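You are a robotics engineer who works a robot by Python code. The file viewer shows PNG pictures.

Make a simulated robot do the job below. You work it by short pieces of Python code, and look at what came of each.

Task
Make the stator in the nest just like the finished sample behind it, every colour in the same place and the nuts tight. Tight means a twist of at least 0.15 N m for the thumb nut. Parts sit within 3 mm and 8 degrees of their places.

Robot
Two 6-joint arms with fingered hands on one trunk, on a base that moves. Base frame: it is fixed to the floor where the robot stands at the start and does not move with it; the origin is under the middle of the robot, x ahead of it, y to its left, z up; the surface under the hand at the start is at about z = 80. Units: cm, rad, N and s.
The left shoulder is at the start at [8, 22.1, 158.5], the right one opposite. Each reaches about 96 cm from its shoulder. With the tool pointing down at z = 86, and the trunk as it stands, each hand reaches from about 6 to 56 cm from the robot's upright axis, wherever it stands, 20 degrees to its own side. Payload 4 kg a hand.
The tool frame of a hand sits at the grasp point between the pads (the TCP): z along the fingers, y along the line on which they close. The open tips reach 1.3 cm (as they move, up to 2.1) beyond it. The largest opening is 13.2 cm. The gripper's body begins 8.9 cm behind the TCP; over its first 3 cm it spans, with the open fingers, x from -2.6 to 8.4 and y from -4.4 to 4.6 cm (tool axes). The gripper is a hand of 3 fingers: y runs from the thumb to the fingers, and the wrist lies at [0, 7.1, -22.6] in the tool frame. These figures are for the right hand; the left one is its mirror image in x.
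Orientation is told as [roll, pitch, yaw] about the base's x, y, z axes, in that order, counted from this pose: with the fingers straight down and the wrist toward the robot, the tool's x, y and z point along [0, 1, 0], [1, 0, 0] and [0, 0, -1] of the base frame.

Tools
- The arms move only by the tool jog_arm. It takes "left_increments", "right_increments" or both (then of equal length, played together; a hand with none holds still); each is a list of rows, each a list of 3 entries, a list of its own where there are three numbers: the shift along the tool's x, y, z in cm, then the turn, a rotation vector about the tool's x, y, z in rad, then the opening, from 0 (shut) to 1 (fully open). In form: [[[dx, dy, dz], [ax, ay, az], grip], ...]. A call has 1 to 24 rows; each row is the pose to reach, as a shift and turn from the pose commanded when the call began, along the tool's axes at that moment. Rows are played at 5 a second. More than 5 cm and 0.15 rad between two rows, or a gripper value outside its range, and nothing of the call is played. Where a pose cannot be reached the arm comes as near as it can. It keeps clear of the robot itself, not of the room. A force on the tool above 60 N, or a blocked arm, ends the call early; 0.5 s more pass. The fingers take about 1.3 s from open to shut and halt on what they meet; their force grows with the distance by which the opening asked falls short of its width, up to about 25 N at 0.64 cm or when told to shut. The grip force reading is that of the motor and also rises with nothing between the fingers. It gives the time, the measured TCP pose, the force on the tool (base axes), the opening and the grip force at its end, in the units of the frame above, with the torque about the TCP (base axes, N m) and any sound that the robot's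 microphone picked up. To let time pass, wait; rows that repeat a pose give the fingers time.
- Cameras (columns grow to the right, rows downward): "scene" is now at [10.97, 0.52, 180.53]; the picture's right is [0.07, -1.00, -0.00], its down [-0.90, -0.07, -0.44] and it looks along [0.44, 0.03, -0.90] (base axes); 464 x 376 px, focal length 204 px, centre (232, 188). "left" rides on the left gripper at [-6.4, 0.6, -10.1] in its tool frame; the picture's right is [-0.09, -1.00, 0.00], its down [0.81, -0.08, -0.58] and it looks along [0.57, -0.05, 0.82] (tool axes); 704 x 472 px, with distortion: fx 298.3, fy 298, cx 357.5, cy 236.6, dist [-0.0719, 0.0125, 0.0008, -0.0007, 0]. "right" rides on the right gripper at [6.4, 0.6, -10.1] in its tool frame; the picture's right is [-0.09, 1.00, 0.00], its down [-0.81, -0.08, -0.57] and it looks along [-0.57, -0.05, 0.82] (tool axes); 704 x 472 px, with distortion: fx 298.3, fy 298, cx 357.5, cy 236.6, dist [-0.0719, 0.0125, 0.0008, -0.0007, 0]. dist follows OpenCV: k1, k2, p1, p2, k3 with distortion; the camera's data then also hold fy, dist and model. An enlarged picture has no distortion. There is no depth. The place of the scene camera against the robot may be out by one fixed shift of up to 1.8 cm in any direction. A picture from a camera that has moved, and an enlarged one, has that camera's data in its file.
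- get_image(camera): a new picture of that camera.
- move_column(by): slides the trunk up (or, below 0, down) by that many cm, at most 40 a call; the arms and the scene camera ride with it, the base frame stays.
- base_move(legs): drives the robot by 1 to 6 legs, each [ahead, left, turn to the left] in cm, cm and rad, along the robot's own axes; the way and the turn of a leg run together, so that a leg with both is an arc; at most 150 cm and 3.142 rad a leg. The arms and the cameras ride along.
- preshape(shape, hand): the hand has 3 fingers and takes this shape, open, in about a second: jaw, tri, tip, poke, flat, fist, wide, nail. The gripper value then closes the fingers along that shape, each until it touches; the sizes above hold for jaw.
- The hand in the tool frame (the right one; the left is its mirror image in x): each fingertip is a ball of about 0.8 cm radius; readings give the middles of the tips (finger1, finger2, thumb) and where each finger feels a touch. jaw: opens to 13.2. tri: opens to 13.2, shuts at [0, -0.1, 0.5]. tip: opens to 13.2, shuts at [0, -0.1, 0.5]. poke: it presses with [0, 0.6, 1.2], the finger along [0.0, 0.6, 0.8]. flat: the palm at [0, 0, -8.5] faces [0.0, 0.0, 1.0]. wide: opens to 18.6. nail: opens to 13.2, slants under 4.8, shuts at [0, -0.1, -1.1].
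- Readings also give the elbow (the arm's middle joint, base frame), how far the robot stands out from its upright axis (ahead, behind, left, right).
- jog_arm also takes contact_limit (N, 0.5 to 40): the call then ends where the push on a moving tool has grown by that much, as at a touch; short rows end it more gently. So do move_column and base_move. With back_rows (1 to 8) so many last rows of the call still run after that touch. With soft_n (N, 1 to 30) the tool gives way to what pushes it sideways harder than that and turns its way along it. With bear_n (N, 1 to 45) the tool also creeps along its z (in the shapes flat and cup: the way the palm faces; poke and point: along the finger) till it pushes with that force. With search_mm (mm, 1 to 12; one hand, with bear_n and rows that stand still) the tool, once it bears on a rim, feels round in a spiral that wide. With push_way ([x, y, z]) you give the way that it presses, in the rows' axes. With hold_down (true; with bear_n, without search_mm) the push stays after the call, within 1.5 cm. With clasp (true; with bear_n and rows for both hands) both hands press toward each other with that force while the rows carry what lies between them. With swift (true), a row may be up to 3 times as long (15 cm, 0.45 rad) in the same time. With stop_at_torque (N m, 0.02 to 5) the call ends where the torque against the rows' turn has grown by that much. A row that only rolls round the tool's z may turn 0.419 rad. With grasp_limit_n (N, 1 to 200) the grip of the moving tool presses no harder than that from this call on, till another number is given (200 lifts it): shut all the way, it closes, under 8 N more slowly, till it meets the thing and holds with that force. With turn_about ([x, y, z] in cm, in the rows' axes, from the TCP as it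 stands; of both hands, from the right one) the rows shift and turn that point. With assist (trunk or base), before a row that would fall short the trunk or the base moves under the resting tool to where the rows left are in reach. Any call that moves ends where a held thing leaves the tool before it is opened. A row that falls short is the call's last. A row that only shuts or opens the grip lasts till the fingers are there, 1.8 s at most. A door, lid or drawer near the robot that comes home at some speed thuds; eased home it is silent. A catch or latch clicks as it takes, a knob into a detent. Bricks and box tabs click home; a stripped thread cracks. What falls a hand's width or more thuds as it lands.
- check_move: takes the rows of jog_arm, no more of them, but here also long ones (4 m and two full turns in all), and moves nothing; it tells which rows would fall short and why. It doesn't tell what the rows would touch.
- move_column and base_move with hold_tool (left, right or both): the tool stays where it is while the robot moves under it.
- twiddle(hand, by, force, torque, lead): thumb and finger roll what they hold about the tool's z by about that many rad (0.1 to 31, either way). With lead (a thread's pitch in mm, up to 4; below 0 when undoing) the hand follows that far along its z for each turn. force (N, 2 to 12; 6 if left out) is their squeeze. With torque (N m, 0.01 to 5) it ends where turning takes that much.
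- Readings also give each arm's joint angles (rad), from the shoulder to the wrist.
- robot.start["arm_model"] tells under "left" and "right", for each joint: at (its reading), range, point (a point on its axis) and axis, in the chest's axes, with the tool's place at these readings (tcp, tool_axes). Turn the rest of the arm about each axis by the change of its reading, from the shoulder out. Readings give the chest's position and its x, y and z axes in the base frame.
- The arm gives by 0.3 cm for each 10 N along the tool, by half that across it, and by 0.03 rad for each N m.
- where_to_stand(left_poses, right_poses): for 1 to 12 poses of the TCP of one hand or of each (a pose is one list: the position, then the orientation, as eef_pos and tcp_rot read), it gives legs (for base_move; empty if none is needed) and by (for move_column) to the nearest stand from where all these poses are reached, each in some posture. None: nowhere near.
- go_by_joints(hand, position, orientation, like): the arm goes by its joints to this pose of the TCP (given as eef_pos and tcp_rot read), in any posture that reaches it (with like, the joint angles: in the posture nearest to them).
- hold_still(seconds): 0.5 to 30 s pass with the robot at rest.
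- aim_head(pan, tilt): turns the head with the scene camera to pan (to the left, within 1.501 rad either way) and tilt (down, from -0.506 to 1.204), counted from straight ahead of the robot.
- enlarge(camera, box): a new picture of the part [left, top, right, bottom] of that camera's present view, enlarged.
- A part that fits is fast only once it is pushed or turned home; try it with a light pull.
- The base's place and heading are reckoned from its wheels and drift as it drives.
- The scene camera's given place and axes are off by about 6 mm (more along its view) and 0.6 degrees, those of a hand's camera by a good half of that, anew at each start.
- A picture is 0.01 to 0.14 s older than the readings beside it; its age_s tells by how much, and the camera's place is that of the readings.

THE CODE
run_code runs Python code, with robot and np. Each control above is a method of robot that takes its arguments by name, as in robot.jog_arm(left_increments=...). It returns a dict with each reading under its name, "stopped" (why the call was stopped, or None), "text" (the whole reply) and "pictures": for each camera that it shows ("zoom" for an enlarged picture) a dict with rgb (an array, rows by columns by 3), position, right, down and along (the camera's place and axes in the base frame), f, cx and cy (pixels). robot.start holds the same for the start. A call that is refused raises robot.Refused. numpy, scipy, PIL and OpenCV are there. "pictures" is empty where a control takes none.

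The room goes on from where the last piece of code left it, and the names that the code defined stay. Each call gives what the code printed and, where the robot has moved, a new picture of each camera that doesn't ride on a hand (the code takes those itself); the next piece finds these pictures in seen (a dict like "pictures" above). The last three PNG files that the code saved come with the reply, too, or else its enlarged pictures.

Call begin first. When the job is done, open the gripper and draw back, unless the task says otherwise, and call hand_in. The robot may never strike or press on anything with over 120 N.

Request:
begin()

```text
The code runs in /workdir/runs/start0.
t: 0.0
left_eef_pos: [62.94, 26.13, 98.56]
left_tcp_rot: [0.002, -0.001, -0.001]
left_wrist_force: [-0.2, -0.1, -0.2]
left_moment: [0.01, -0.02, 0.02]
left_grip_width: 13.18
left_grip_force: 0.0
left_shape: jaw
left_fingertips: [[-1.24, 7.38, 0.52], [1.17, 7.44, 0.52], [0.0, -7.52, 0.43]]
left_joint angles: [0.065, 0.888, 0.0, 0.297, -0.044, -1.88, -0.063]
left_elbow: [39.2, 24.22, 137.69]
right_eef_pos: [60.99, -30.25, 98.54]
right_tcp_rot: [0.0, 0.001, 0.0]
right_wrist_force: [0.0, 0.2, -0.8]
right_moment: [-0.01, 0.02, 0.0]
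right_grip_width: 13.19
right_grip_force: 0.0
right_shape: jaw
right_fingertips: [[1.13, 7.41, 0.47], [-1.2, 7.43, 0.48], [-0.02, -7.52, 0.39]]
right_joint angles: [0.136, 0.73, 0.0, 0.607, -0.096, -2.026, -0.147]
right_elbow: [35.54, -25.89, 132.85]
trunk travel left (down, up): [-83.7, 0.3]
robot x, y, heading: [-0.07, 0.09, 0.002]
stands out: [75.7, 29.0, 30.2, 34.7]
chest position: [0.76, 0.05, 158.4]
chest axes: [[1.0, 0.0, -0.0038], [0.0, 1.0, 0.0001], [0.0038, -0.0001, 1.0]]
head pan, tilt: [0.073, 1.11]
at 0 s; pictures: scene
```

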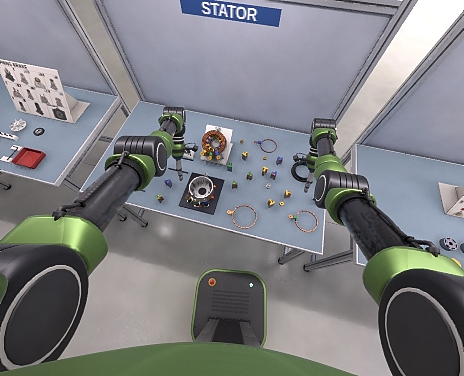

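```python
from PIL import Image
import cv2, json
def sv(p,name):
    Image.fromarray(np.asarray(p['rgb']).astype(np.uint8)).save(name)
r=robot.enlarge(camera='scene',box=[150,110,330,245]); sv(r['pictures']['zoom'],'z0.png')
print(r['text'])
print({k:v for k,v in r['pictures']['zoom'].items() if k!='rgb'})
r=robot.get_image(camera='left'); sv(r['pictures']['left'],'l.png')
print({k:v for k,v in r['pictures']['left'].items() if k!='rgb'})
r=robot.get_image(camera='right'); sv(r['pictures']['right'],'r.png')
print(robot.start.keys()); print(robot.start['arm_model'])
```

```text
2.58 times; it has an f, cx and cy of its own
{'position': array([ 10.97,   0.52, 180.53]), 'right': array([ 7.330e-02, -9.973e-01, -4.000e-04]), 'down': array([-0.8951, -0.0656, -0.4409]), 'along': array([ 0.4397,  0.0327, -0.8975]), 'f': 527.0, 'cx': 211.4, 'cy': 215.1, 'age_s': 0.048}
{'position': array([ 63.68,  19.7 , 108.56]), 'right': array([-9.958e-01, -9.160e-02, -1.000e-04]), 'down': array([-0.0749,  0.8143,  0.5755]), 'along': array([-0.0528,  0.5731, -0.8178]), 'f': 298.3, 'cx': 357.5, 'cy': 236.6, 'fy': 298.0, 'dist': array([-0.0719,  0.0125,  0.0008, -0.0007,  0.    ]), 'model': 'radial', 'age_s': 0.044}
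dict_keys(['stopped', 'text', 't', 'left_eef_pos', 'left_tcp_rot', 'left_wrist_force', 'left_moment', 'left_grip_width', 'left_grip_force', 'left_shape', 'left_fingertips', 'left_joint angles', 'left_elbow', 'right_eef_pos', 'right_tcp_rot', 'right_wrist_force', 'right_moment', 'right_grip_width', 'right_grip_force', 'right_shape', 'right_fingertips', 'right_joint angles', 'right_elbow', 'trunk travel left (down, up)', 'robot x, y, heading', 'stands out', 'chest position', 'chest axes', 'head pan, tilt', 'pictures', 'arm_model'])
{'left': {'at': [0.06493, 0.8882, 0.0, 0.29688, -0.04363, -1.87885, -0.06318], 'range': [[-1.8675, 1.8675], [-1.15192, 2.16421], [0.0, 0.0], [0.03491, 2.56563], [-2.86234, 2.86234], [-2.00713, 2.00713], [-3.00197, 3.00197]], 'point': [[7.36, 22.1, 10.4], [7.4, 22.1, 0.04], [16.13, 22.67, -7.02], [38.9, 24.14, -20.55], [47.62, 24.71, -28.15], [69.16, 26.11, -36.82], [64.69, 26.11, -42.21]], 'axis': [[-0.0038, 0.0001, 1.0], [0.065, -0.9979, 0.0004], [0.0, 0.0, 0.0], [0.065, -0.9979, 0.0004], [-0.926, -0.0601, 0.3728], [0.0487, -0.998, -0.04], [0.6376, 0.0002, 0.7704]], 'slides': [False, False, False, False, False, False, False], 'tcp': [62.24, 26.1, -59.43], 'tool_axes': [[-0.0001, 1.0, -0.0002], [1.0, 0.0001, 0.0068], [0.0068, -0.0002, -1.0]]}, 'right': {'at': [0.13579, 0.72972, 0.0, 0.60668, -0.09669, -2.02563, -0.14696], 'range': [[-1.8675, 1.8675], [-1.15192, 2.16421], [0.0, 0.0], [0.03491, 2.56563], [-2.86234, 2.86234], [-2.00713, 2.00713], [-3.00197, 3.00197]], 'point': [[7.36, -22.06, 10.41], [7.4, -22.07, 0.05], [14.86, -23.08, -8.31], [35.06, -25.84, -25.27], [44.76, -27.16, -31.47], [67.19, -30.22, -36.78], [62.73, -30.22, -42.17]], 'axis': [[0.0038, -0.0001, -1.0], [-0.1354, -0.9908, -0.0004], [0.0, 0.0, 0.0], [-0.1354, -0.9908, -0.0004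], [0.9646, -0.1317, -0.2286], [-0.1129, -0.9892, 0.0936], [-0.638, 0.0, -0.77]], 'slides': [False, False, False, False, False, False, False], 'tcp': [60.26, -30.22, -59.39], 'tool_axes': [[0.0001, 1.0, -0.0001], [1.0, -0.0001, 0.0062], [0.0062, -0.0001, -1.0]]}}
at 0 s; pictures: z0.png, l.png, r.png
```

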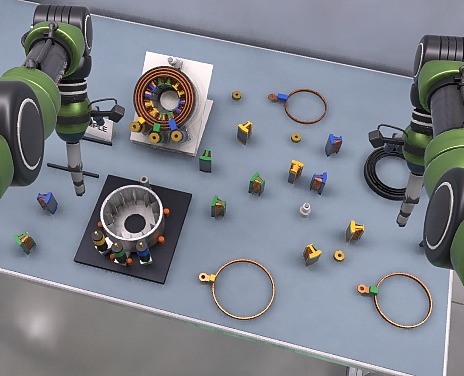

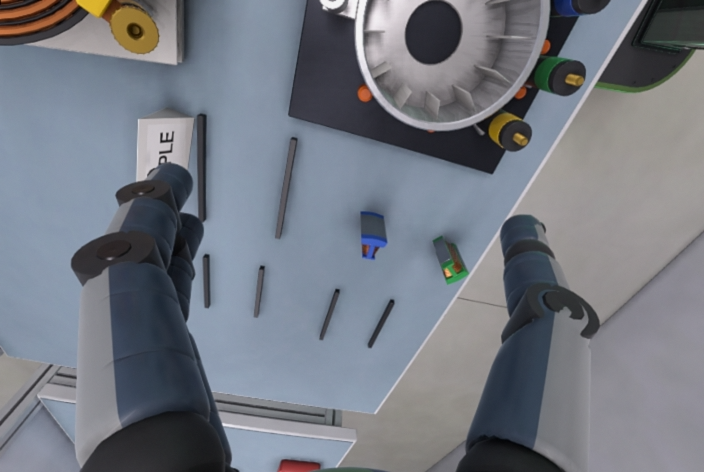

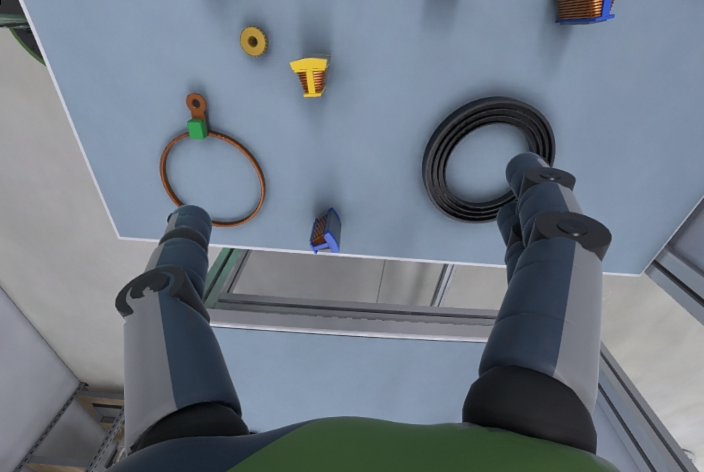

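```python
def zoom(cam,box,name,scale=2):
    r=robot.enlarge(camera=cam,box=box); p=r['pictures']['zoom']
    im=Image.fromarray(np.asarray(p['rgb']).astype(np.uint8))
    if scale!=1: im=im.resize((int(im.width*scale),int(im.height*scale)),Image.LANCZOS)
    im.save(name); return p
p=zoom('scene',[185,120,245,170],'z1.png')
p=zoom('scene',[170,168,232,218],'z2.png')
p=zoom('scene',[100,95,360,270],'z3.png',2.5)
```

```text
at 0 s; pictures: z1.png, z2.png, z3.png
```

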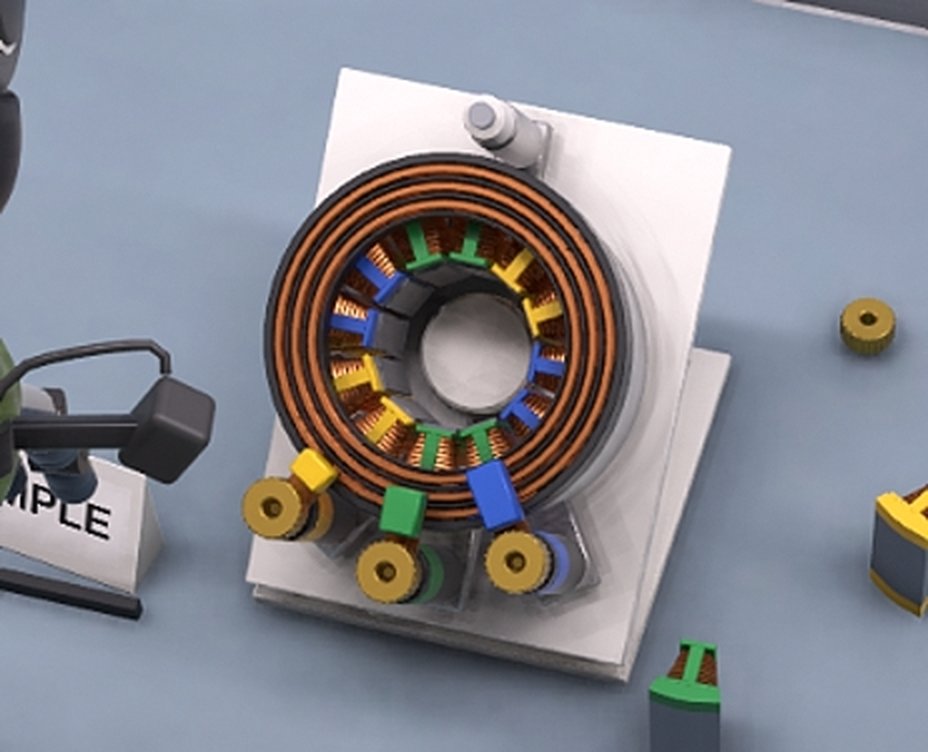

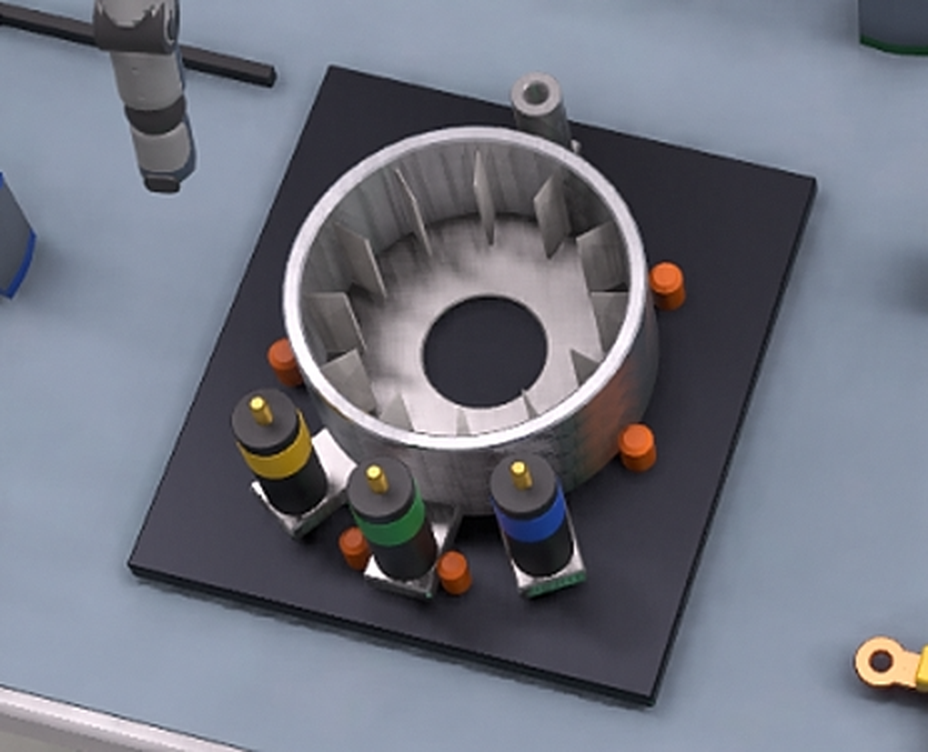

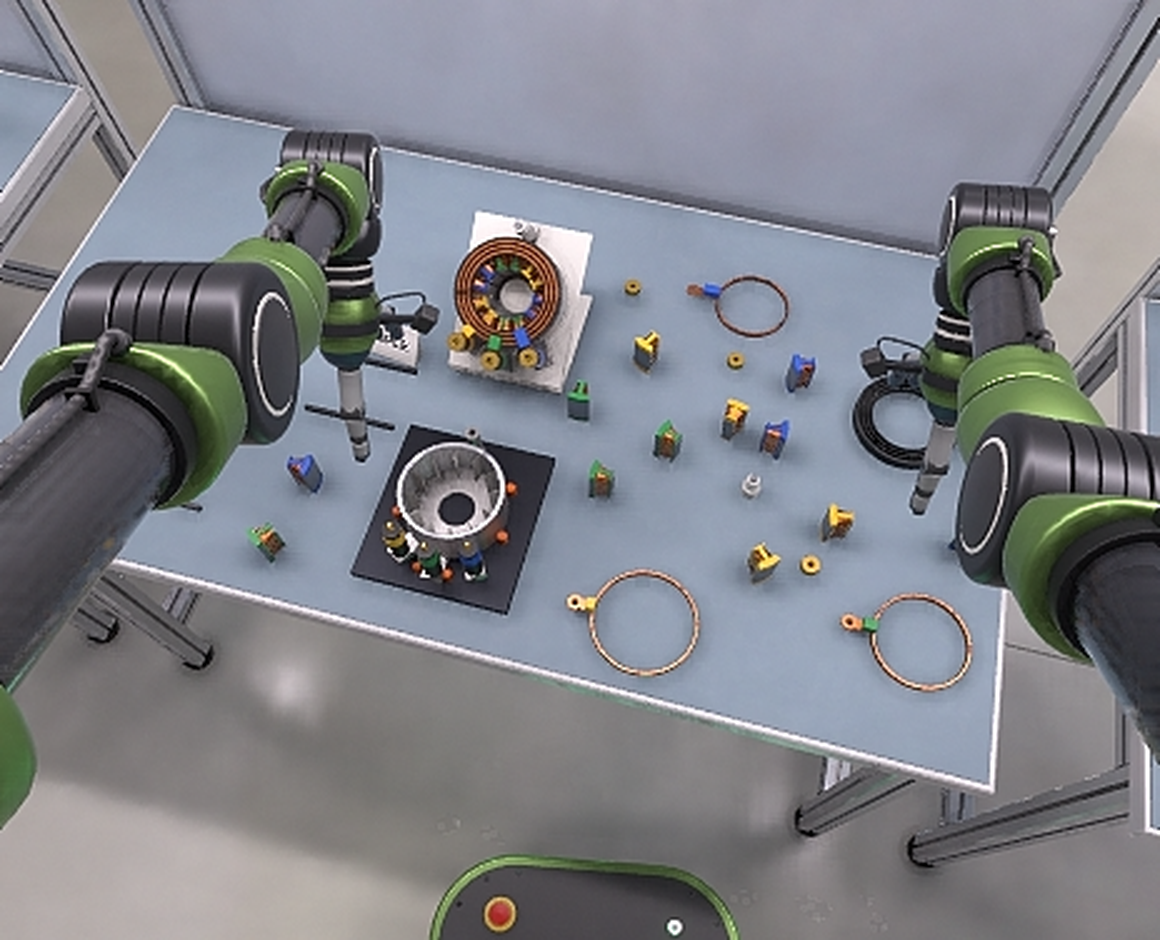

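```python
import time
from scipy.spatial.transform import Rotation as Rot
np.set_printoptions(precision=3,suppress=True,linewidth=160)
R0=np.array([[0,1,0],[1,0,0],[0,0,-1.]]).T
def rpy2R(rpy): return Rot.from_euler('xyz',rpy).as_matrix()@R0
def R2rpy(R): return Rot.from_matrix(R@R0.T).as_euler('xyz')
def ray(p,u,v):
    if 'dist' in p and p['dist'] is not None:
        K=np.array([[p['f'],0,p['cx']],[0,p.get('fy',p['f']),p['cy']],[0,0,1]])
        x,y=cv2.undistortPoints(np.array([[[u,v]]],float),K,np.array(p['dist'],float))[0,0]
    else: x,y=(u-p['cx'])/p['f'],(v-p['cy'])/p['f']
    d=np.array(p['right'])*x+np.array(p['down'])*y+np.array(p['along'])
    return np.array(p['position'],float),d/np.linalg.norm(d)
def hit(p,u,v,z):
    o,d=ray(p,u,v); return o+d*(z-o[2])/d[2]
def proj(p,P):
    P=np.atleast_2d(P)-np.array(p['position'])
    x=P@p['right']/(P@p['along']); y=P@p['down']/(P@p['along'])
    if 'dist' in p and p['dist'] is not None:
        k1,k2,p1,p2,k3=p['dist']; r2=x*x+y*y; f=1+k1*r2+k2*r2**2+k3*r2**3
        x,y=x*f+2*p1*x*y+p2*(r2+2*x*x), y*f+p1*(r2+2*y*y)+2*p2*x*y
    return np.stack([p['cx']+p['f']*x,p['cy']+p.get('fy',p['f'])*y],1)
pz=p
it={'nest':(453,505,80.5),'sample':(510,290,90),'g1':(265,540,82),'g2':(600,480,82),'g3':(667,440,82),'g4':(580,400,82),'y1':(648,350,82),'y2':(735,417,82),'y3':(838,520,82),'y4':(763,562,82),'b1':(303,470,82),'b2':(800,372,82),'b3':(775,437,82),'n1':(632,287,80.5),'n2':(736,360,80.5),'n3':(810,565,80.5),'plug':(751,485,81),'ry':(645,622,80),'rg':(921,641,80),'rb':(752,305,80),'car':(903,420,80),'c1':(993,790,80),'c2':(120,563,80),'c3':(175,105,80),'c4':(935,250,80),'pl1':(352,574,80.5),'pl2':(508,612,80.5),'pl3':(556,458,80.5),'pl4':(411,426,80.5)}
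for k,(u,v,z) in it.items(): print(k,hit(pz,u/2.5,v/2.5,z))
```

```text
nest [57.351 20.539 80.5  ]
sample [82.839 15.684 90.   ]
g1 [50.519 41.636 82.   ]
g2 [61.293  2.923 82.   ]
g3 [67.456 -4.983 82.   ]
g4 [72.472  6.227 82.   ]
y1 [80.756 -2.029 82.   ]
y2 [ 71.395 -13.38   82.   ]
y3 [ 58.039 -25.614  82.   ]
y4 [ 52.01  -16.679  82.   ]
b1 [60.012 39.143 82.   ]
b2 [ 78.763 -21.711  82.   ]
b3 [ 68.863 -18.342  82.   ]
n1 [92.119  0.597 80.5  ]
n2 [ 81.074 -13.697  80.5  ]
n3 [ 52.659 -22.454  80.5  ]
plug [ 62.468 -15.499  81.   ]
ry [44.415 -3.43  80.   ]
rg [ 44.461 -34.855  80.   ]
rb [ 90.639 -15.928  80.   ]
car [ 73.744 -35.091  80.   ]
c1 [ 28.575 -41.046  80.   ]
c2 [47.146 58.921 80.   ]
c3 [122.777  73.295  80.   ]
c4 [102.204 -41.779  80.   ]
pl1 [47.596 31.099 80.5  ]
pl2 [44.294 12.345 80.5  ]
pl3 [64.73   8.638 80.5  ]
pl4 [67.981 27.396 80.5  ]
at 0 s; pictures: none, as the robot has not moved
```

```python
pa=zoom('left',[330,180,500,300],'z1.png',1.5)
pb=zoom('left',[300,0,620,200],'z2.png',1.5)
pc=zoom('right',[140,10,400,270],'z3.png',1.5)
print(pa['rgb'].shape,pb['rgb'].shape,pc['rgb'].shape)
```

```text
(474, 704, 3) (474, 704, 3) (474, 704, 3)
at 0 s; pictures: z1.png, z2.png, z3.png
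```

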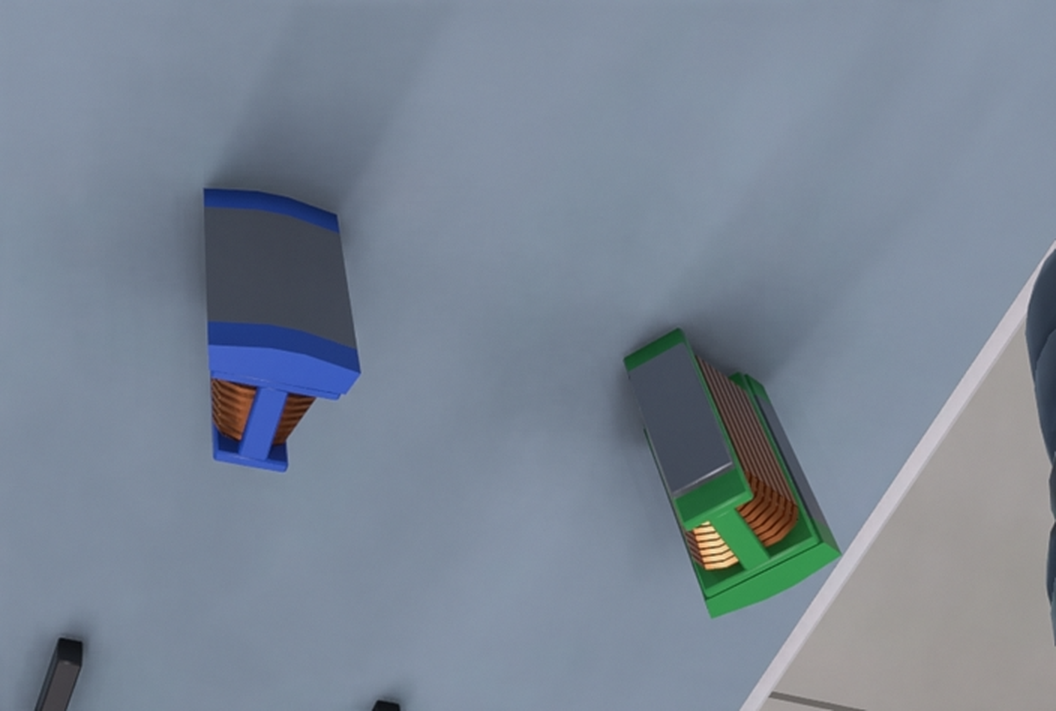

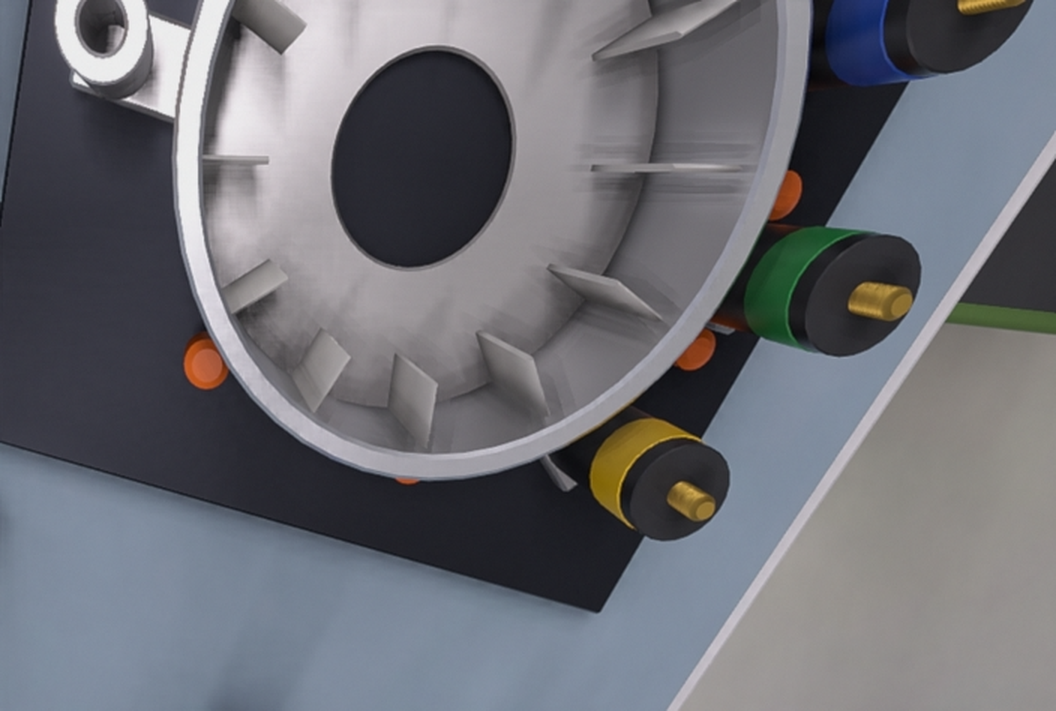

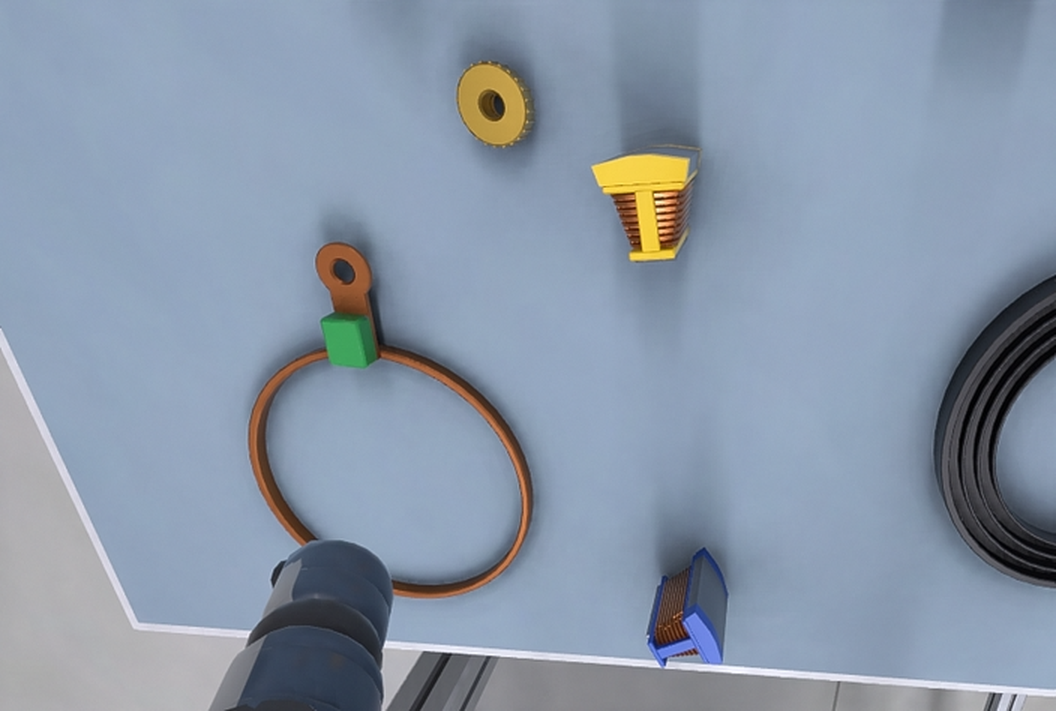

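```python
from scipy.optimize import least_squares
AM=robot.start['arm_model']
S=dict(robot.start)
JI=[0,1,3,4,5,6]
def fk(h,q):
    m=AM[h]; R=np.eye(3); t=np.zeros(3); pts=[]
    for i in JI:
        a=np.array(m['axis'][i]); a=a/np.linalg.norm(a); p=np.array(m['point'][i])
        pts.append(R@p+t)
        Ri=Rot.from_rotvec(a*(q[i]-m['at'][i])).as_matrix()
        t=R@(p-Ri@p)+t; R=R@Ri
    return R@np.array(m['tcp'])+t, R@np.array(m['tool_axes']).T, pts
def ik(h,P,R,q0=None,tries=1):
    m=AM[h]; lo=np.array([m['range'][i][0] for i in JI]); hi=np.array([m['range'][i][1] for i in JI])
    best=None
    for k in range(tries):
        x0=np.array([(q0 if q0 is not None else m['at'])[i] for i in JI]) if k==0 else lo+(hi-lo)*np.random.rand(6)
        x0=np.clip(x0,lo+1e-3,hi-1e-3)
        def f(x):
            q=np.zeros(7); q[JI]=x; p,r,_=fk(h,q)
            return np.r_[p-P,20*Rot.from_matrix(r@R.T).as_rotvec()]
        s=least_squares(f,x0,bounds=(lo,hi),max_nfev=40)
        if best is None or s.cost<best.cost: best=s
        if best.cost<1e-4: break
    q=np.zeros(7); q[JI]=best.x
    return q,np.sqrt(2*best.cost)
t0=time.time()
for cz in [158.4,140,125]:
  for (x,y) in [(45,0),(45,-20),(55,0),(55,-20),(65,-10),(45,15)]:
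    out=''
    for sgn in (-1,1):
        q=None; last=None
        for yaw in np.arange(0,3.2,0.2)*sgn:
            q,e=ik('right',np.array([x,y,86-cz]),rpy2R([0,0,yaw]),q)
            if e>0.1: break
            last=yaw
        out+=' %s'%(None if last is None else round(last,1))
    print(cz,x,y,out)
print(time.time()-t0)
```

```text
158.4 45 0  -2.4 3.0
158.4 45 -20  -3.0 3.0
158.4 55 0  None None
158.4 55 -20  None None
158.4 65 -10  None None
158.4 45 15  None None
140 45 0  None None
140 45 -20  None None
140 55 0  None None
140 55 -20  None None
140 65 -10  None None
140 45 15  None None
125 45 0  None None
125 45 -20  None None
125 55 0  None None
125 55 -20  None None
125 65 -10  None None
125 45 15  None None
0.990272045135498
at 0 s; pictures: none, as the robot has not moved
```

```python
t0=time.time()
yaws=np.radians(np.arange(-180,180,15))
print('yaw      ',' '.join('%4d'%np.degrees(y) for y in yaws))
for cz in [158.4,145,130]:
  for (x,y) in [(35,0),(45,0),(45,-20),(55,0),(55,-20),(65,-10),(45,15)]:
    out=[]; q=None
    for yaw in yaws:
        q,e=ik('right',np.array([x,y,86-cz]),rpy2R([0,0,yaw]),q,tries=3)
        out.append('%4.1f'%q[6] if e<0.1 else '   .')
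    print('%3d %2d %3d'%(cz,x,y),' '.join(out))
print(time.time()-t0)
```

```text
yaw       -180 -165 -150 -135 -119 -105  -90  -75  -59  -45  -29  -14    0   14   29   45   59   75   90  105  119  135  150  165
158 35   0 -2.0 -2.4 -2.8  2.9  2.4  2.1  1.8  1.6  1.4  1.2  1.0  0.8  0.6  0.4  0.1 -0.1 -0.3 -0.5 -0.7 -0.9 -1.1 -1.3 -1.5 -1.8
158 45   0 -2.2 -2.6    .  2.7  2.2  1.9  1.7  1.5  1.2  1.0  0.8  0.6  0.4  0.2  0.0 -0.2 -0.4 -0.6 -0.8 -1.0 -1.2 -1.4 -1.7 -1.9
158 45 -20    .  2.7  2.3  2.0  1.7  1.5  1.3  1.1  0.9  0.7  0.5  0.3  0.0 -0.2 -0.4 -0.6 -0.8 -1.0 -1.2 -1.4 -1.6 -1.9 -2.1 -2.5
158 55   0 -2.3 -2.8    . -0.7 -1.1 -1.4 -1.7 -1.9    .    .    .    .    .    .    .    .    .    .    .    .    . -1.4 -1.7 -1.9
158 55 -20    .  2.7  2.3  1.9  1.7  1.5  1.2  1.0  0.8    .    .    .    .    .    .    . -0.6  2.2  2.0  1.8  1.5  1.3  1.0  0.6
158 65 -10 -2.5    .  2.1    .    .    .    .    .    .    .    .    .    .    .    .    .    .    .    .    .    .    .    .    .
158 45  15 -1.8 -2.2 -2.6    .  2.6  2.2  1.8  1.6  1.3    .    .    .    .    .    .    .    .    .    .    .    .    .    .    .
145 35   0 -2.3 -2.6 -2.9  3.0  2.6  2.3  2.1  1.8  1.6  1.4    .    .    .    .    .    .    .    .    .    . -1.4 -1.6 -1.8 -2.0
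145 45   0 -2.5 -2.8    .    . -0.7 -0.9 -1.2 -1.4 -1.6 -1.8    .    .    .    .    .    .    .    .    . -1.3 -1.5 -1.7 -1.9 -2.2
145 45 -20    .    . -0.6 -0.9 -1.2 -1.4 -1.6 -1.8    .    .    .    .    .    .    .    .    . -1.3 -1.5 -1.7 -1.9 -2.1 -2.4 -2.7
145 55   0 -2.6 -2.9    .    . -0.8 -1.1 -1.3 -1.5 -1.7 -2.0 -2.2  0.7    .    .    .    .    . -0.9 -1.1 -1.3 -1.5 -1.8 -2.0 -2.3
145 55 -20    .    . -0.6 -0.9 -1.2 -1.4 -1.6 -1.8 -2.0    .    .    .    .    .    .    .  2.1  1.9  1.7  1.5  1.2  1.0  0.7    .
145 65 -10 -2.8    .  2.7  2.4  2.1  1.8  1.6  1.3  1.1    .    .    .    .    .    .    .    . -0.9  2.0  1.7  1.5  1.2  1.0  0.7
145 45  15 -2.2 -2.5 -2.8    .    . -0.7 -1.0 -1.2 -1.5 -1.7 -1.9 -2.1 -2.4    .    .    .    .    .  2.4  2.1  1.9  1.7  1.5  1.2
130 35   0 -2.5 -2.7 -3.0    .  2.8  2.5  2.3  2.1    .    .    .    .    .    .    .    .    .    .    .    .    .    . -2.1 -2.3
130 45   0 -2.6 -2.9    .  2.9  2.6  2.4  2.2  2.0    .    .    .    .    .    .    .    .    .    .    .    .    . -2.0 -2.2 -2.4
130 45 -20    .  2.9  2.7  2.5  2.2  2.1    .    .    .    .    .    .    .    .    .    .    .    .    . -2.0 -2.2 -2.4 -2.6 -2.8
130 55   0 -2.7 -3.0    .  2.8  2.5  2.3  2.1  1.9    .    .    .    .    .    .    .    .    .    .    .    . -1.8 -2.0 -2.2 -2.5
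130 55 -20    .    . -0.5 -0.7 -0.9 -1.1 -1.3    .    .    .    .    .    .    .    .    .    .    .    . -2.0 -2.2 -2.4 -2.6 -2.8
130 65 -10 -2.9    .  2.8  2.5  2.3  2.1  1.8  1.6    .    .    .    .    .    .    .    .    .    .  1.6  1.4  1.2  1.0  0.7  0.5
130 45  15 -2.4 -2.6 -2.9    .  2.9  2.6  2.4  2.2  2.0  1.7    .    .    .    .    .    .    .    .    .    .    .  1.4  1.2  1.0
15.902766942977905
at 0 s; pictures: none, as the robot has not moved
```

```python
HELP='''
def upd(r):
    for k,v in r.items():
        if k not in ('pictures','text'): S[k]=v
    return r
def pose(h): return np.array(S[h+'_eef_pos'],float), rpy2R(S[h+'_tcp_rot'])
def brief(h,r=None):
    s='%s t=%.0f pos %s rpy %s F %s M %s w %.2f gf %.1f q %s'%(h[0],S['t'],np.round(S[h+'_eef_pos'],2),np.round(S[h+'_tcp_rot'],3),np.round(S[h+'_wrist_force'],1),np.round(S[h+'_moment'],2),S[h+'_grip_width'],S[h+'_grip_force'],np.round(S[h+'_joint angles'],2))
    if r is not None and r.get('stopped'): s+=' STOP: '+str(r['stopped'])
    print(s)
def chestT(): return np.array(S['chest position'],float), np.array(S['chest axes'],float).T
_AX={h:[(np.array(AM[h]['axis'][i])/np.linalg.norm(AM[h]['axis'][i]),np.array(AM[h]['point'][i]),AM[h]['at'][i]) for i in JI] for h in AM}
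def _rod(a,t):
    K=np.array([[0,-a[2],a[1]],[a[2],0,-a[0]],[-a[1],a[0],0]]); return np.eye(3)+np.sin(t)*K+(1-np.cos(t))*K@K
def fkj(h,x):
    R=np.eye(3); t=np.zeros(3); A=[];Pp=[]
    for (a,p,q0),q in zip(_AX[h],x):
        A.append(R@a); Pp.append(R@p+t); Ri=_rod(a,q-q0); t=R@(p-Ri@p)+t; R=R@Ri
    P=R@np.array(AM[h]['tcp'])+t; A=np.array(A); Pp=np.array(Pp)
    return P,R@np.array(AM[h]['tool_axes']).T,np.vstack([np.cross(A,P-Pp).T,20*A.T])
def ikn(h,P,R,x,n=12):
    x=np.array(x,float)
    for k in range(n):
        p,r,J=fkj(h,x); e=np.r_[P-p,20*Rot.from_matrix(R@r.T).as_rotvec()]
        if np.linalg.norm(e)<0.01: break
        d=np.linalg.solve(J.T@J+0.3*np.eye(6),J.T@e); x+=d*min(1,0.5/np.abs(d).max())
    return x,np.linalg.norm(e)
LO={h:np.array([AM[h]['range'][i][0] for i in JI]) for h in AM}; HI={h:np.array([AM[h]['range'][i][1] for i in JI]) for h in AM}
def margin(h,x): return min((x-LO[h]).min(),(HI[h]-x).min())
def simpath(h,poses,x=None,chest=None):
    c,C=chestT() if chest is None else chest
    x=np.array(S[h+'_joint angles'])[JI] if x is None else x
    worst=9; jump=0
    for P,R in poses:
        x2,e=ikn(h,C.T@(P-c),C.T@R,x); jump=max(jump,np.abs(x2-x).max()); x=x2
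        worst=min(worst,margin(h,x) if e<0.1 else -9)
    return worst,x,jump
def Rz(a): return Rot.from_rotvec([0,0,a]).as_matrix()
def interp(P0,Ra,P1,Rb,step=3.0,astep=0.13,dyaw=None):
    # dyaw: signed turn about the vertical (rad) to go the chosen way round
    if dyaw is None: dyaw=0.0
    rv=Rot.from_matrix((Rz(dyaw)@Ra).T@Rb).as_rotvec()
    n=int(max(1,np.ceil(np.linalg.norm(P1-P0)/step),np.ceil((abs(dyaw)+np.linalg.norm(rv))/astep)))
    return [(P0+(P1-P0)*k/n,Rz(dyaw*k/n)@Ra@Rot.from_rotvec(rv*k/n).as_matrix()) for k in range(1,n+1)]
def play(h,poses,grip=None,**kw):
    if grip is not None: G[h]=grip
    Pc,Rc=pose(h); r=None
    for i in range(0,len(poses),24):
        ch=poses[i:i+24]
        rows=[[(Rc.T@(P-Pc)).tolist(),Rot.from_matrix(Rc.T@R).as_rotvec().tolist(),float(G[h])] for P,R in ch]
        r=upd(robot.jog_arm(**{h+'_increments':rows},**kw))
        if r['stopped']: break
        Pc,Rc=ch[-1]
    return r
def yawof(h): return R2rpy(pose(h)[1])[2]
def wrap(a): return (a+np.pi)%(2*np.pi)-np.pi
def plan(h,P,R,step=3.0,astep=0.13,P0=None,Ra=None,x=None):
    if P0 is None: P0,Ra=pose(h)
    d=wrap(R2rpy(R)[2]-R2rpy(Ra)[2]); opts=[]
    for dy in (d,d-np.sign(d)*2*np.pi):
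        ps=interp(P0,Ra,P,R,step,astep,dy); w,xe,j=simpath(h,ps,x); opts.append((w,ps,xe,j))
        if w>0.0: return opts[-1]
    return max(opts,key=lambda o:o[0])
def goto(h,P,rpy=None,grip=None,step=3.0,astep=0.13,force=False,quiet=False,**kw):
    P=np.array(P,float)
    R=pose(h)[1] if rpy is None else (np.array(rpy) if np.ndim(rpy)==2 else rpy2R([0,0,rpy] if np.ndim(rpy)==0 else rpy))
    w,ps,xe,j=plan(h,P,R,step,astep)
    if w<-0.025 and not force: raise RuntimeError('path not feasible, margin %.2f q %s'%(w,np.round(xe,2)))
    r=play(h,ps,grip,**kw)
    if not quiet or r['stopped']: brief(h,r)
    return r
def rel(h,d,n=None,grip=None,quiet=False,**kw):
    if grip is not None: G[h]=grip
    d=np.array(d,float); R=pose(h)[1]
    n=n or int(max(1,np.ceil(np.linalg.norm(d)/2.0)))
    r=upd(robot.jog_arm(**{h+'_increments':[[(R.T@d*k/n).tolist(),[0,0,0],float(G[h])] for k in range(1,n+1)]},**kw))
    if not quiet: brief(h,r)
    return r
def grip(h,g,n=2,quiet=False,**kw):
    G[h]=g
    r=upd(robot.jog_arm(**{h+'_increments':[[[0,0,0],[0,0,0],float(g)]]*n},**kw))
    if not quiet: brief(h,r); print('   tips',S[h+'_fingertips'],{k:v for k,v in r.items() if 'touch' in k})
    return r
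def snap(cam,name=None,box=None,scale=1.5):
    if box is None: r=robot.get_image(camera=cam); p=dict(r['pictures'][cam])
    else: r=robot.enlarge(camera=cam,box=[int(round(b)) for b in box]); p=dict(r['pictures']['zoom'])
    p['cam']=cam
    if cam!='scene': p['hand']=pose(cam)
    if name:
        im=Image.fromarray(np.asarray(p['rgb']).astype(np.uint8))
        if scale!=1: im=im.resize((int(im.width*scale),int(im.height*scale)),Image.LANCZOS)
        im.save(name)
    return p
'''
open('helpers.py','w').write(HELP); exec(HELP)
G={'left':1.0,'right':1.0}
p=snap('scene','z1.png',[60,170,400,370],2.5)
for h in ('left','right'):
    P,R=pose(h); c,C=chestT(); x=np.array(S[h+'_joint angles'])[JI]; pp,rr,_=fkj(h,x); print(P,C@pp+c,R2rpy(C@rr))
```

```text
[62.94 26.13 98.56] [62.74  26.168 98.736] [ 0.    -0.002  0.   ]
[ 60.99 -30.25  98.54] [ 60.814 -30.161  98.803] [ 0.001 -0.003 -0.   ]
at 0 s; pictures: z1.png
```

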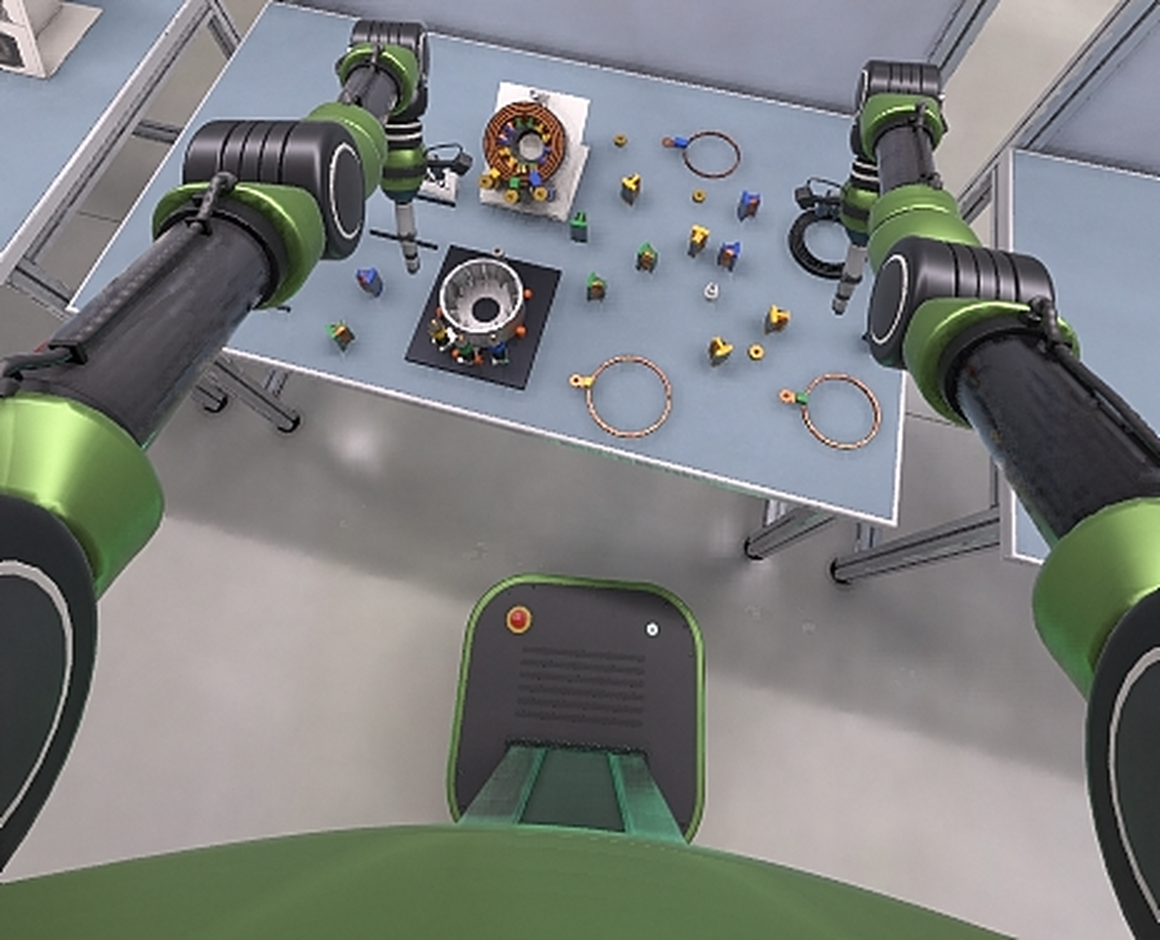

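```python
for h,s in (('left',1),('right',-1)):
    for P,rpy in [((55,s*32,102),(0,0,-s*2.2)),((55,s*32,102),(0,-0.4,0)),((55,s*32,102),(0,0.4,0)),((50,s*32,104),(0,0,-s*2.4)),((55,s*32,102),(0,0,s*1.5))]:
        w,ps,xe,j=plan(h,np.array(P,float),rpy2R(rpy)); print(h,P,rpy,round(w,2),xe,round(j,2),round(margin(h,xe),2))
```

```text
left (55, 32, 102) (0, 0, -2.2) 0.0 [ 0.096  0.129  1.635 -0.523 -1.296 -2.274] 0.14 0.71
left (55, 32, 102) (0, -0.4, 0) -0.1 [ 0.218  0.206  1.565 -0.072 -2.061 -0.242] 0.59 -0.05
left (55, 32, 102) (0, 0.4, 0) -9 [ 0.157  0.9    0.258 -0.171 -2.242 -0.176] 0.15 -0.24
left (50, 32, 104) (0, 0, -2.4) -0.04 [ 0.137 -0.02   1.868 -0.393 -1.267 -2.532] 0.17 0.47
left (55, 32, 102) (0, 0, 1.5) -0.09 [ 0.343  0.333  1.358  0.679 -1.927  1.325] 0.14 0.08
right (55, -32, 102) (0, 0, 2.2) -0.03 [ 0.1    0.129  1.634 -0.522 -1.294 -2.277] 0.14 0.71
right (55, -32, 102) (0, -0.4, 0) -0.11 [ 0.22   0.206  1.563 -0.073 -2.06  -0.245] 0.35 -0.05
right (55, -32, 102) (0, 0.4, 0) -9 [ 0.159  0.701  0.678 -0.204 -2.438 -0.227] 0.54 -0.43
right (50, -32, 104) (0, 0, 2.4) -0.06 [ 0.141 -0.019  1.867 -0.391 -1.265 -2.535] 0.14 0.47
right (55, -32, 102) (0, 0, -1.5) -0.12 [ 0.345  0.335  1.355  0.678 -1.928  1.322] 0.13 0.08
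at 0 s; pictures: none, as the robot has not moved
```

```python
for h,s in (('left',1),('right',-1)):
    P,_=pose(h)
    goto(h,P+[0,s*1,0],-s*1.2)
    goto(h,(55,s*32,104),-s*2.3)
pl=snap('left','l.png'); pr=snap('right','r.png')
```

```text
l t=3 pos [62.61 27.02 98.69] rpy [-0.004  0.003 -1.2  ] F [-0.1 -0.2  0.4] M [-0.01 -0.01  0.01] w 13.18 gf 0.1 q [-0.03  0.56  0.    0.9  -0.65 -1.74 -1.2 ]
l t=6 pos [ 54.96  31.96 104.08] rpy [ 0.006 -0.002 -2.3  ] F [-0.4  0.7 -0.3] M [ 0.01 -0.03  0.01] w 13.18 gf 0.1 q [ 0.12  0.11  0.    1.72 -0.45 -1.3  -2.41]
r t=9 pos [ 60.62 -31.28  98.68] rpy [-0.003 -0.004  1.197] F [0.6 0.2 0.3] M [ 0.02 -0.02  0.  ] w 13.19 gf 0.0 q [ 0.05  0.49  0.    1.02 -0.66 -1.73 -1.28]
r t=11 pos [ 55.26 -31.9  104.06] rpy [0.001 0.001 2.305] F [ 0.4 -1.   0.7] M [-0.02  0.01  0.01] w 13.19 gf 0.1 q [ 0.11  0.12  0.    1.7  -0.46 -1.3  -2.41]
at 11 s; pictures: scene, l.png, r.png
```

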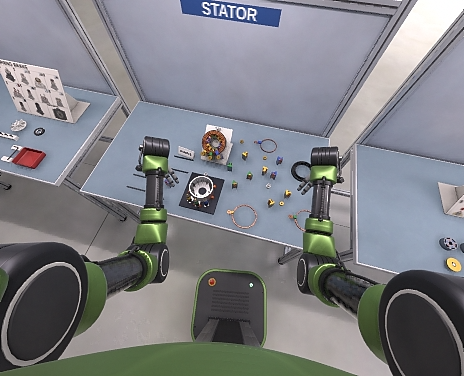

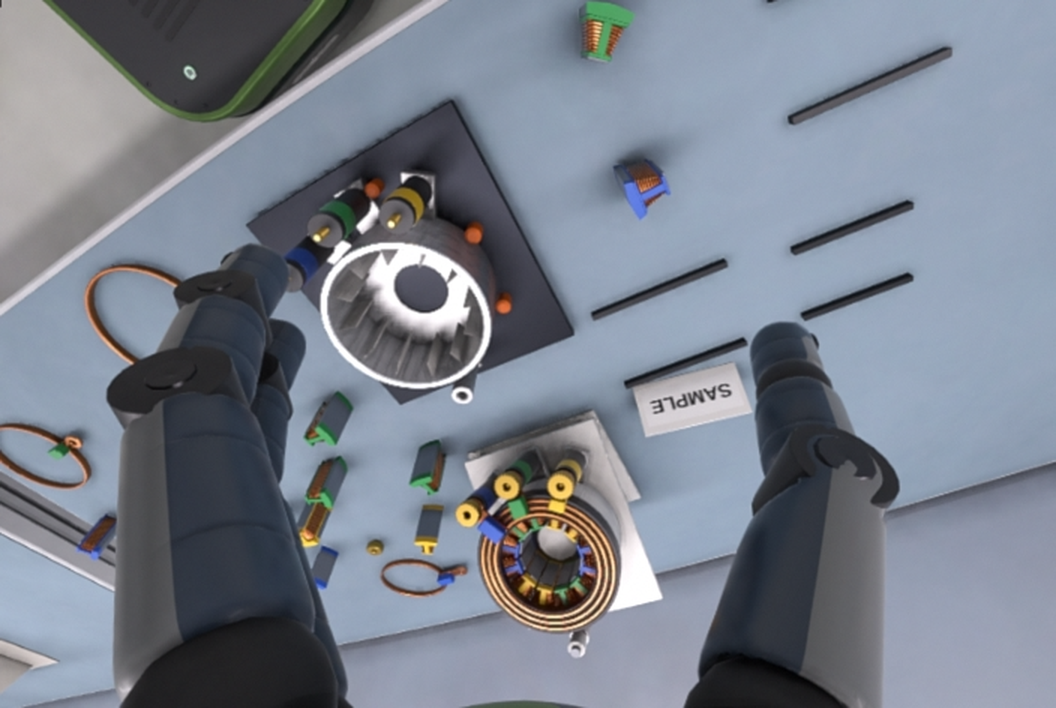

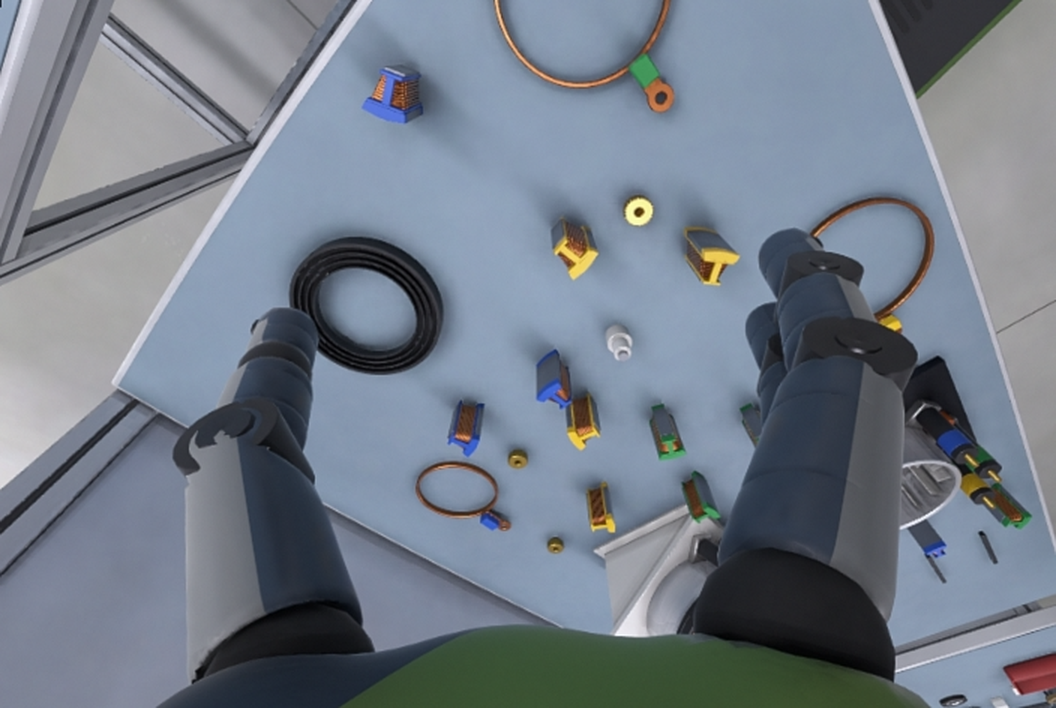

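```python
ps1=snap('left','z1.png',[285,300,465,450])
pn1=snap('left','z2.png',[170,100,380,280])
pp1=snap('right','z3.png',[330,120,520,310])
```

```text
at 11 s; pictures: z1.png, z2.png, z3.png
```

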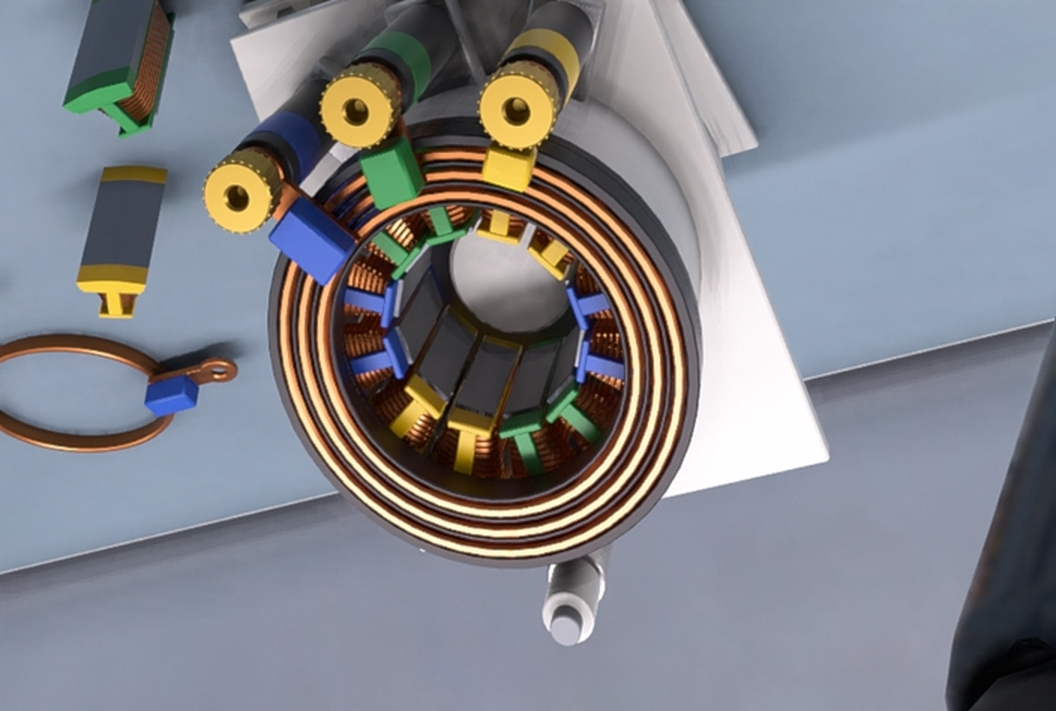

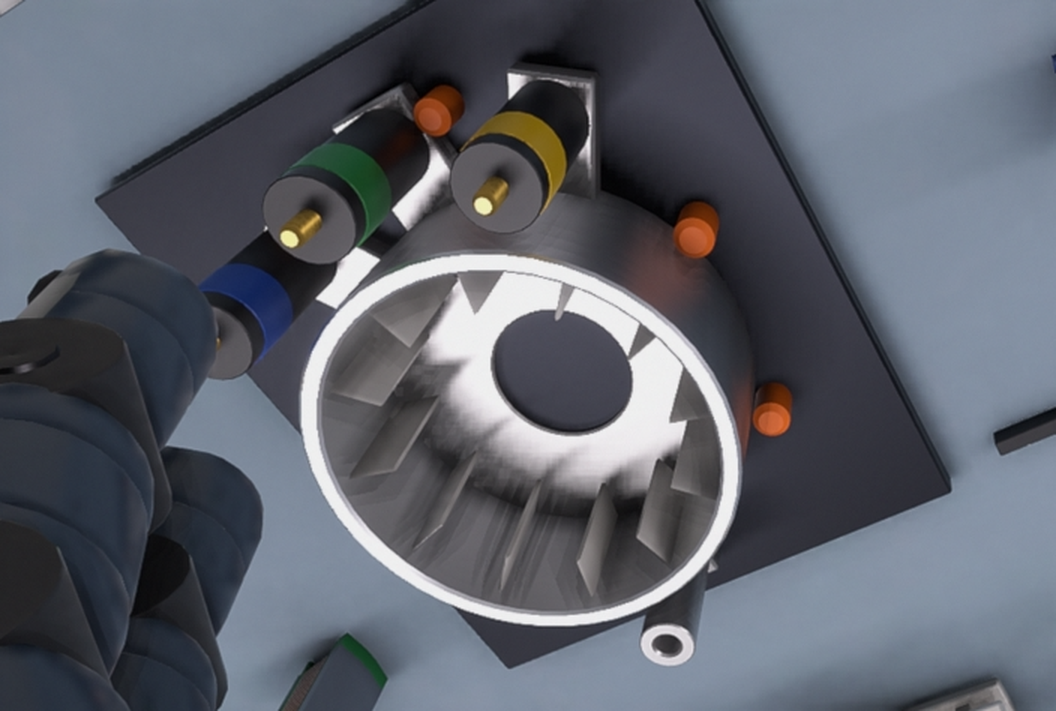

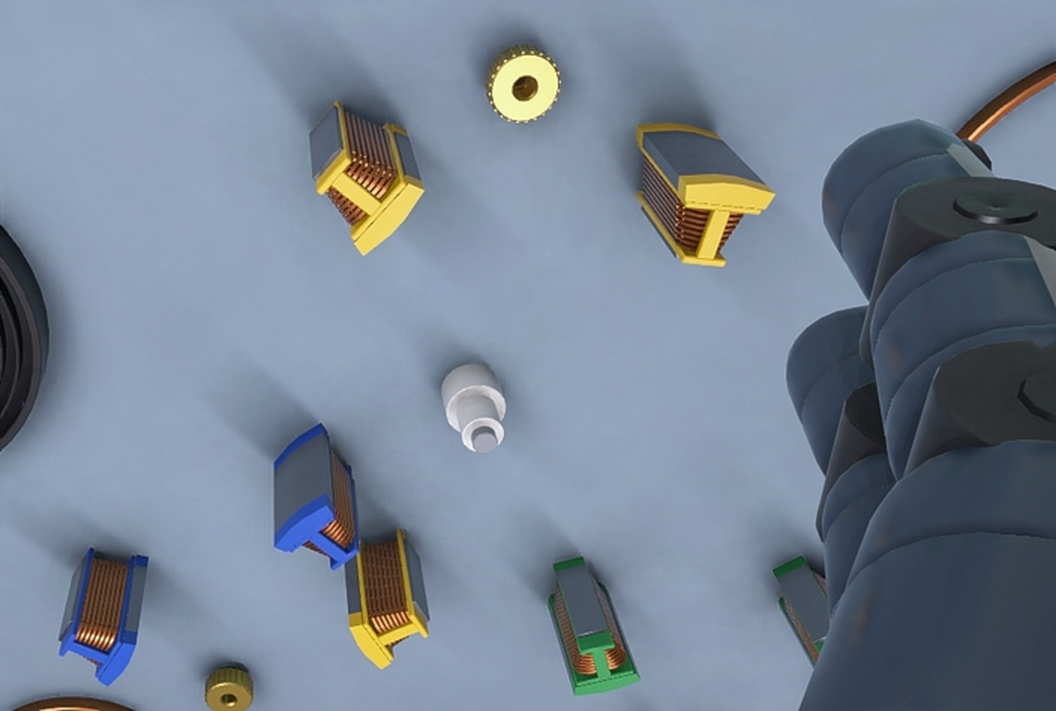

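```python
r=upd(robot.base_move(legs=[[0,0,-0.185],[0,26,0],[20,0,0]]))
print(r['text'])
```

```text
t: 15.9
left_eef_pos: [84.35, 42.56, 103.84]
left_tcp_rot: [0.004, 0.002, -2.492]
left_wrist_force: [0.1, -0.4, -0.4]
left_moment: [-0.01, 0.02, -0.01]
left_grip_width: 13.18
left_grip_force: 0.1
left_shape: jaw
left_fingertips: [[-1.24, 7.38, 0.52], [1.17, 7.44, 0.52], [0.0, -7.52, 0.43]]
left_joint angles: [0.113, 0.112, 0.0, 1.719, -0.457, -1.293, -2.407]
left_elbow: [44.31, 41.22, 121.22]
right_eef_pos: [72.54, -20.52, 104.02]
right_tcp_rot: [0.002, 0.001, 2.114]
right_wrist_force: [0.2, 0.3, -0.4]
right_moment: [0.01, 0.02, 0.0]
right_grip_width: 13.19
right_grip_force: 0.1
right_shape: jaw
right_fingertips: [[1.13, 7.41, 0.47], [-1.2, 7.43, 0.48], [-0.02, -7.52, 0.39]]
right_joint angles: [0.106, 0.124, 0.0, 1.705, -0.463, -1.299, -2.407]
right_elbow: [36.02, -4.28, 121.69]
trunk travel left (down, up): [-83.7, 0.3]
robot x, y, heading: [24.56, 21.7, -0.19]
stands out: [61.8, 29.0, 39.1, 38.9]
chest position: [24.91, 21.4, 158.38]
chest axes: [[0.9816, -0.1909, -0.0038], [0.1909, 0.9816, 0.0], [0.0038, -0.0007, 1.0]]
head pan, tilt: [0.073, 1.11]
at 16 s; pictures: scene
```

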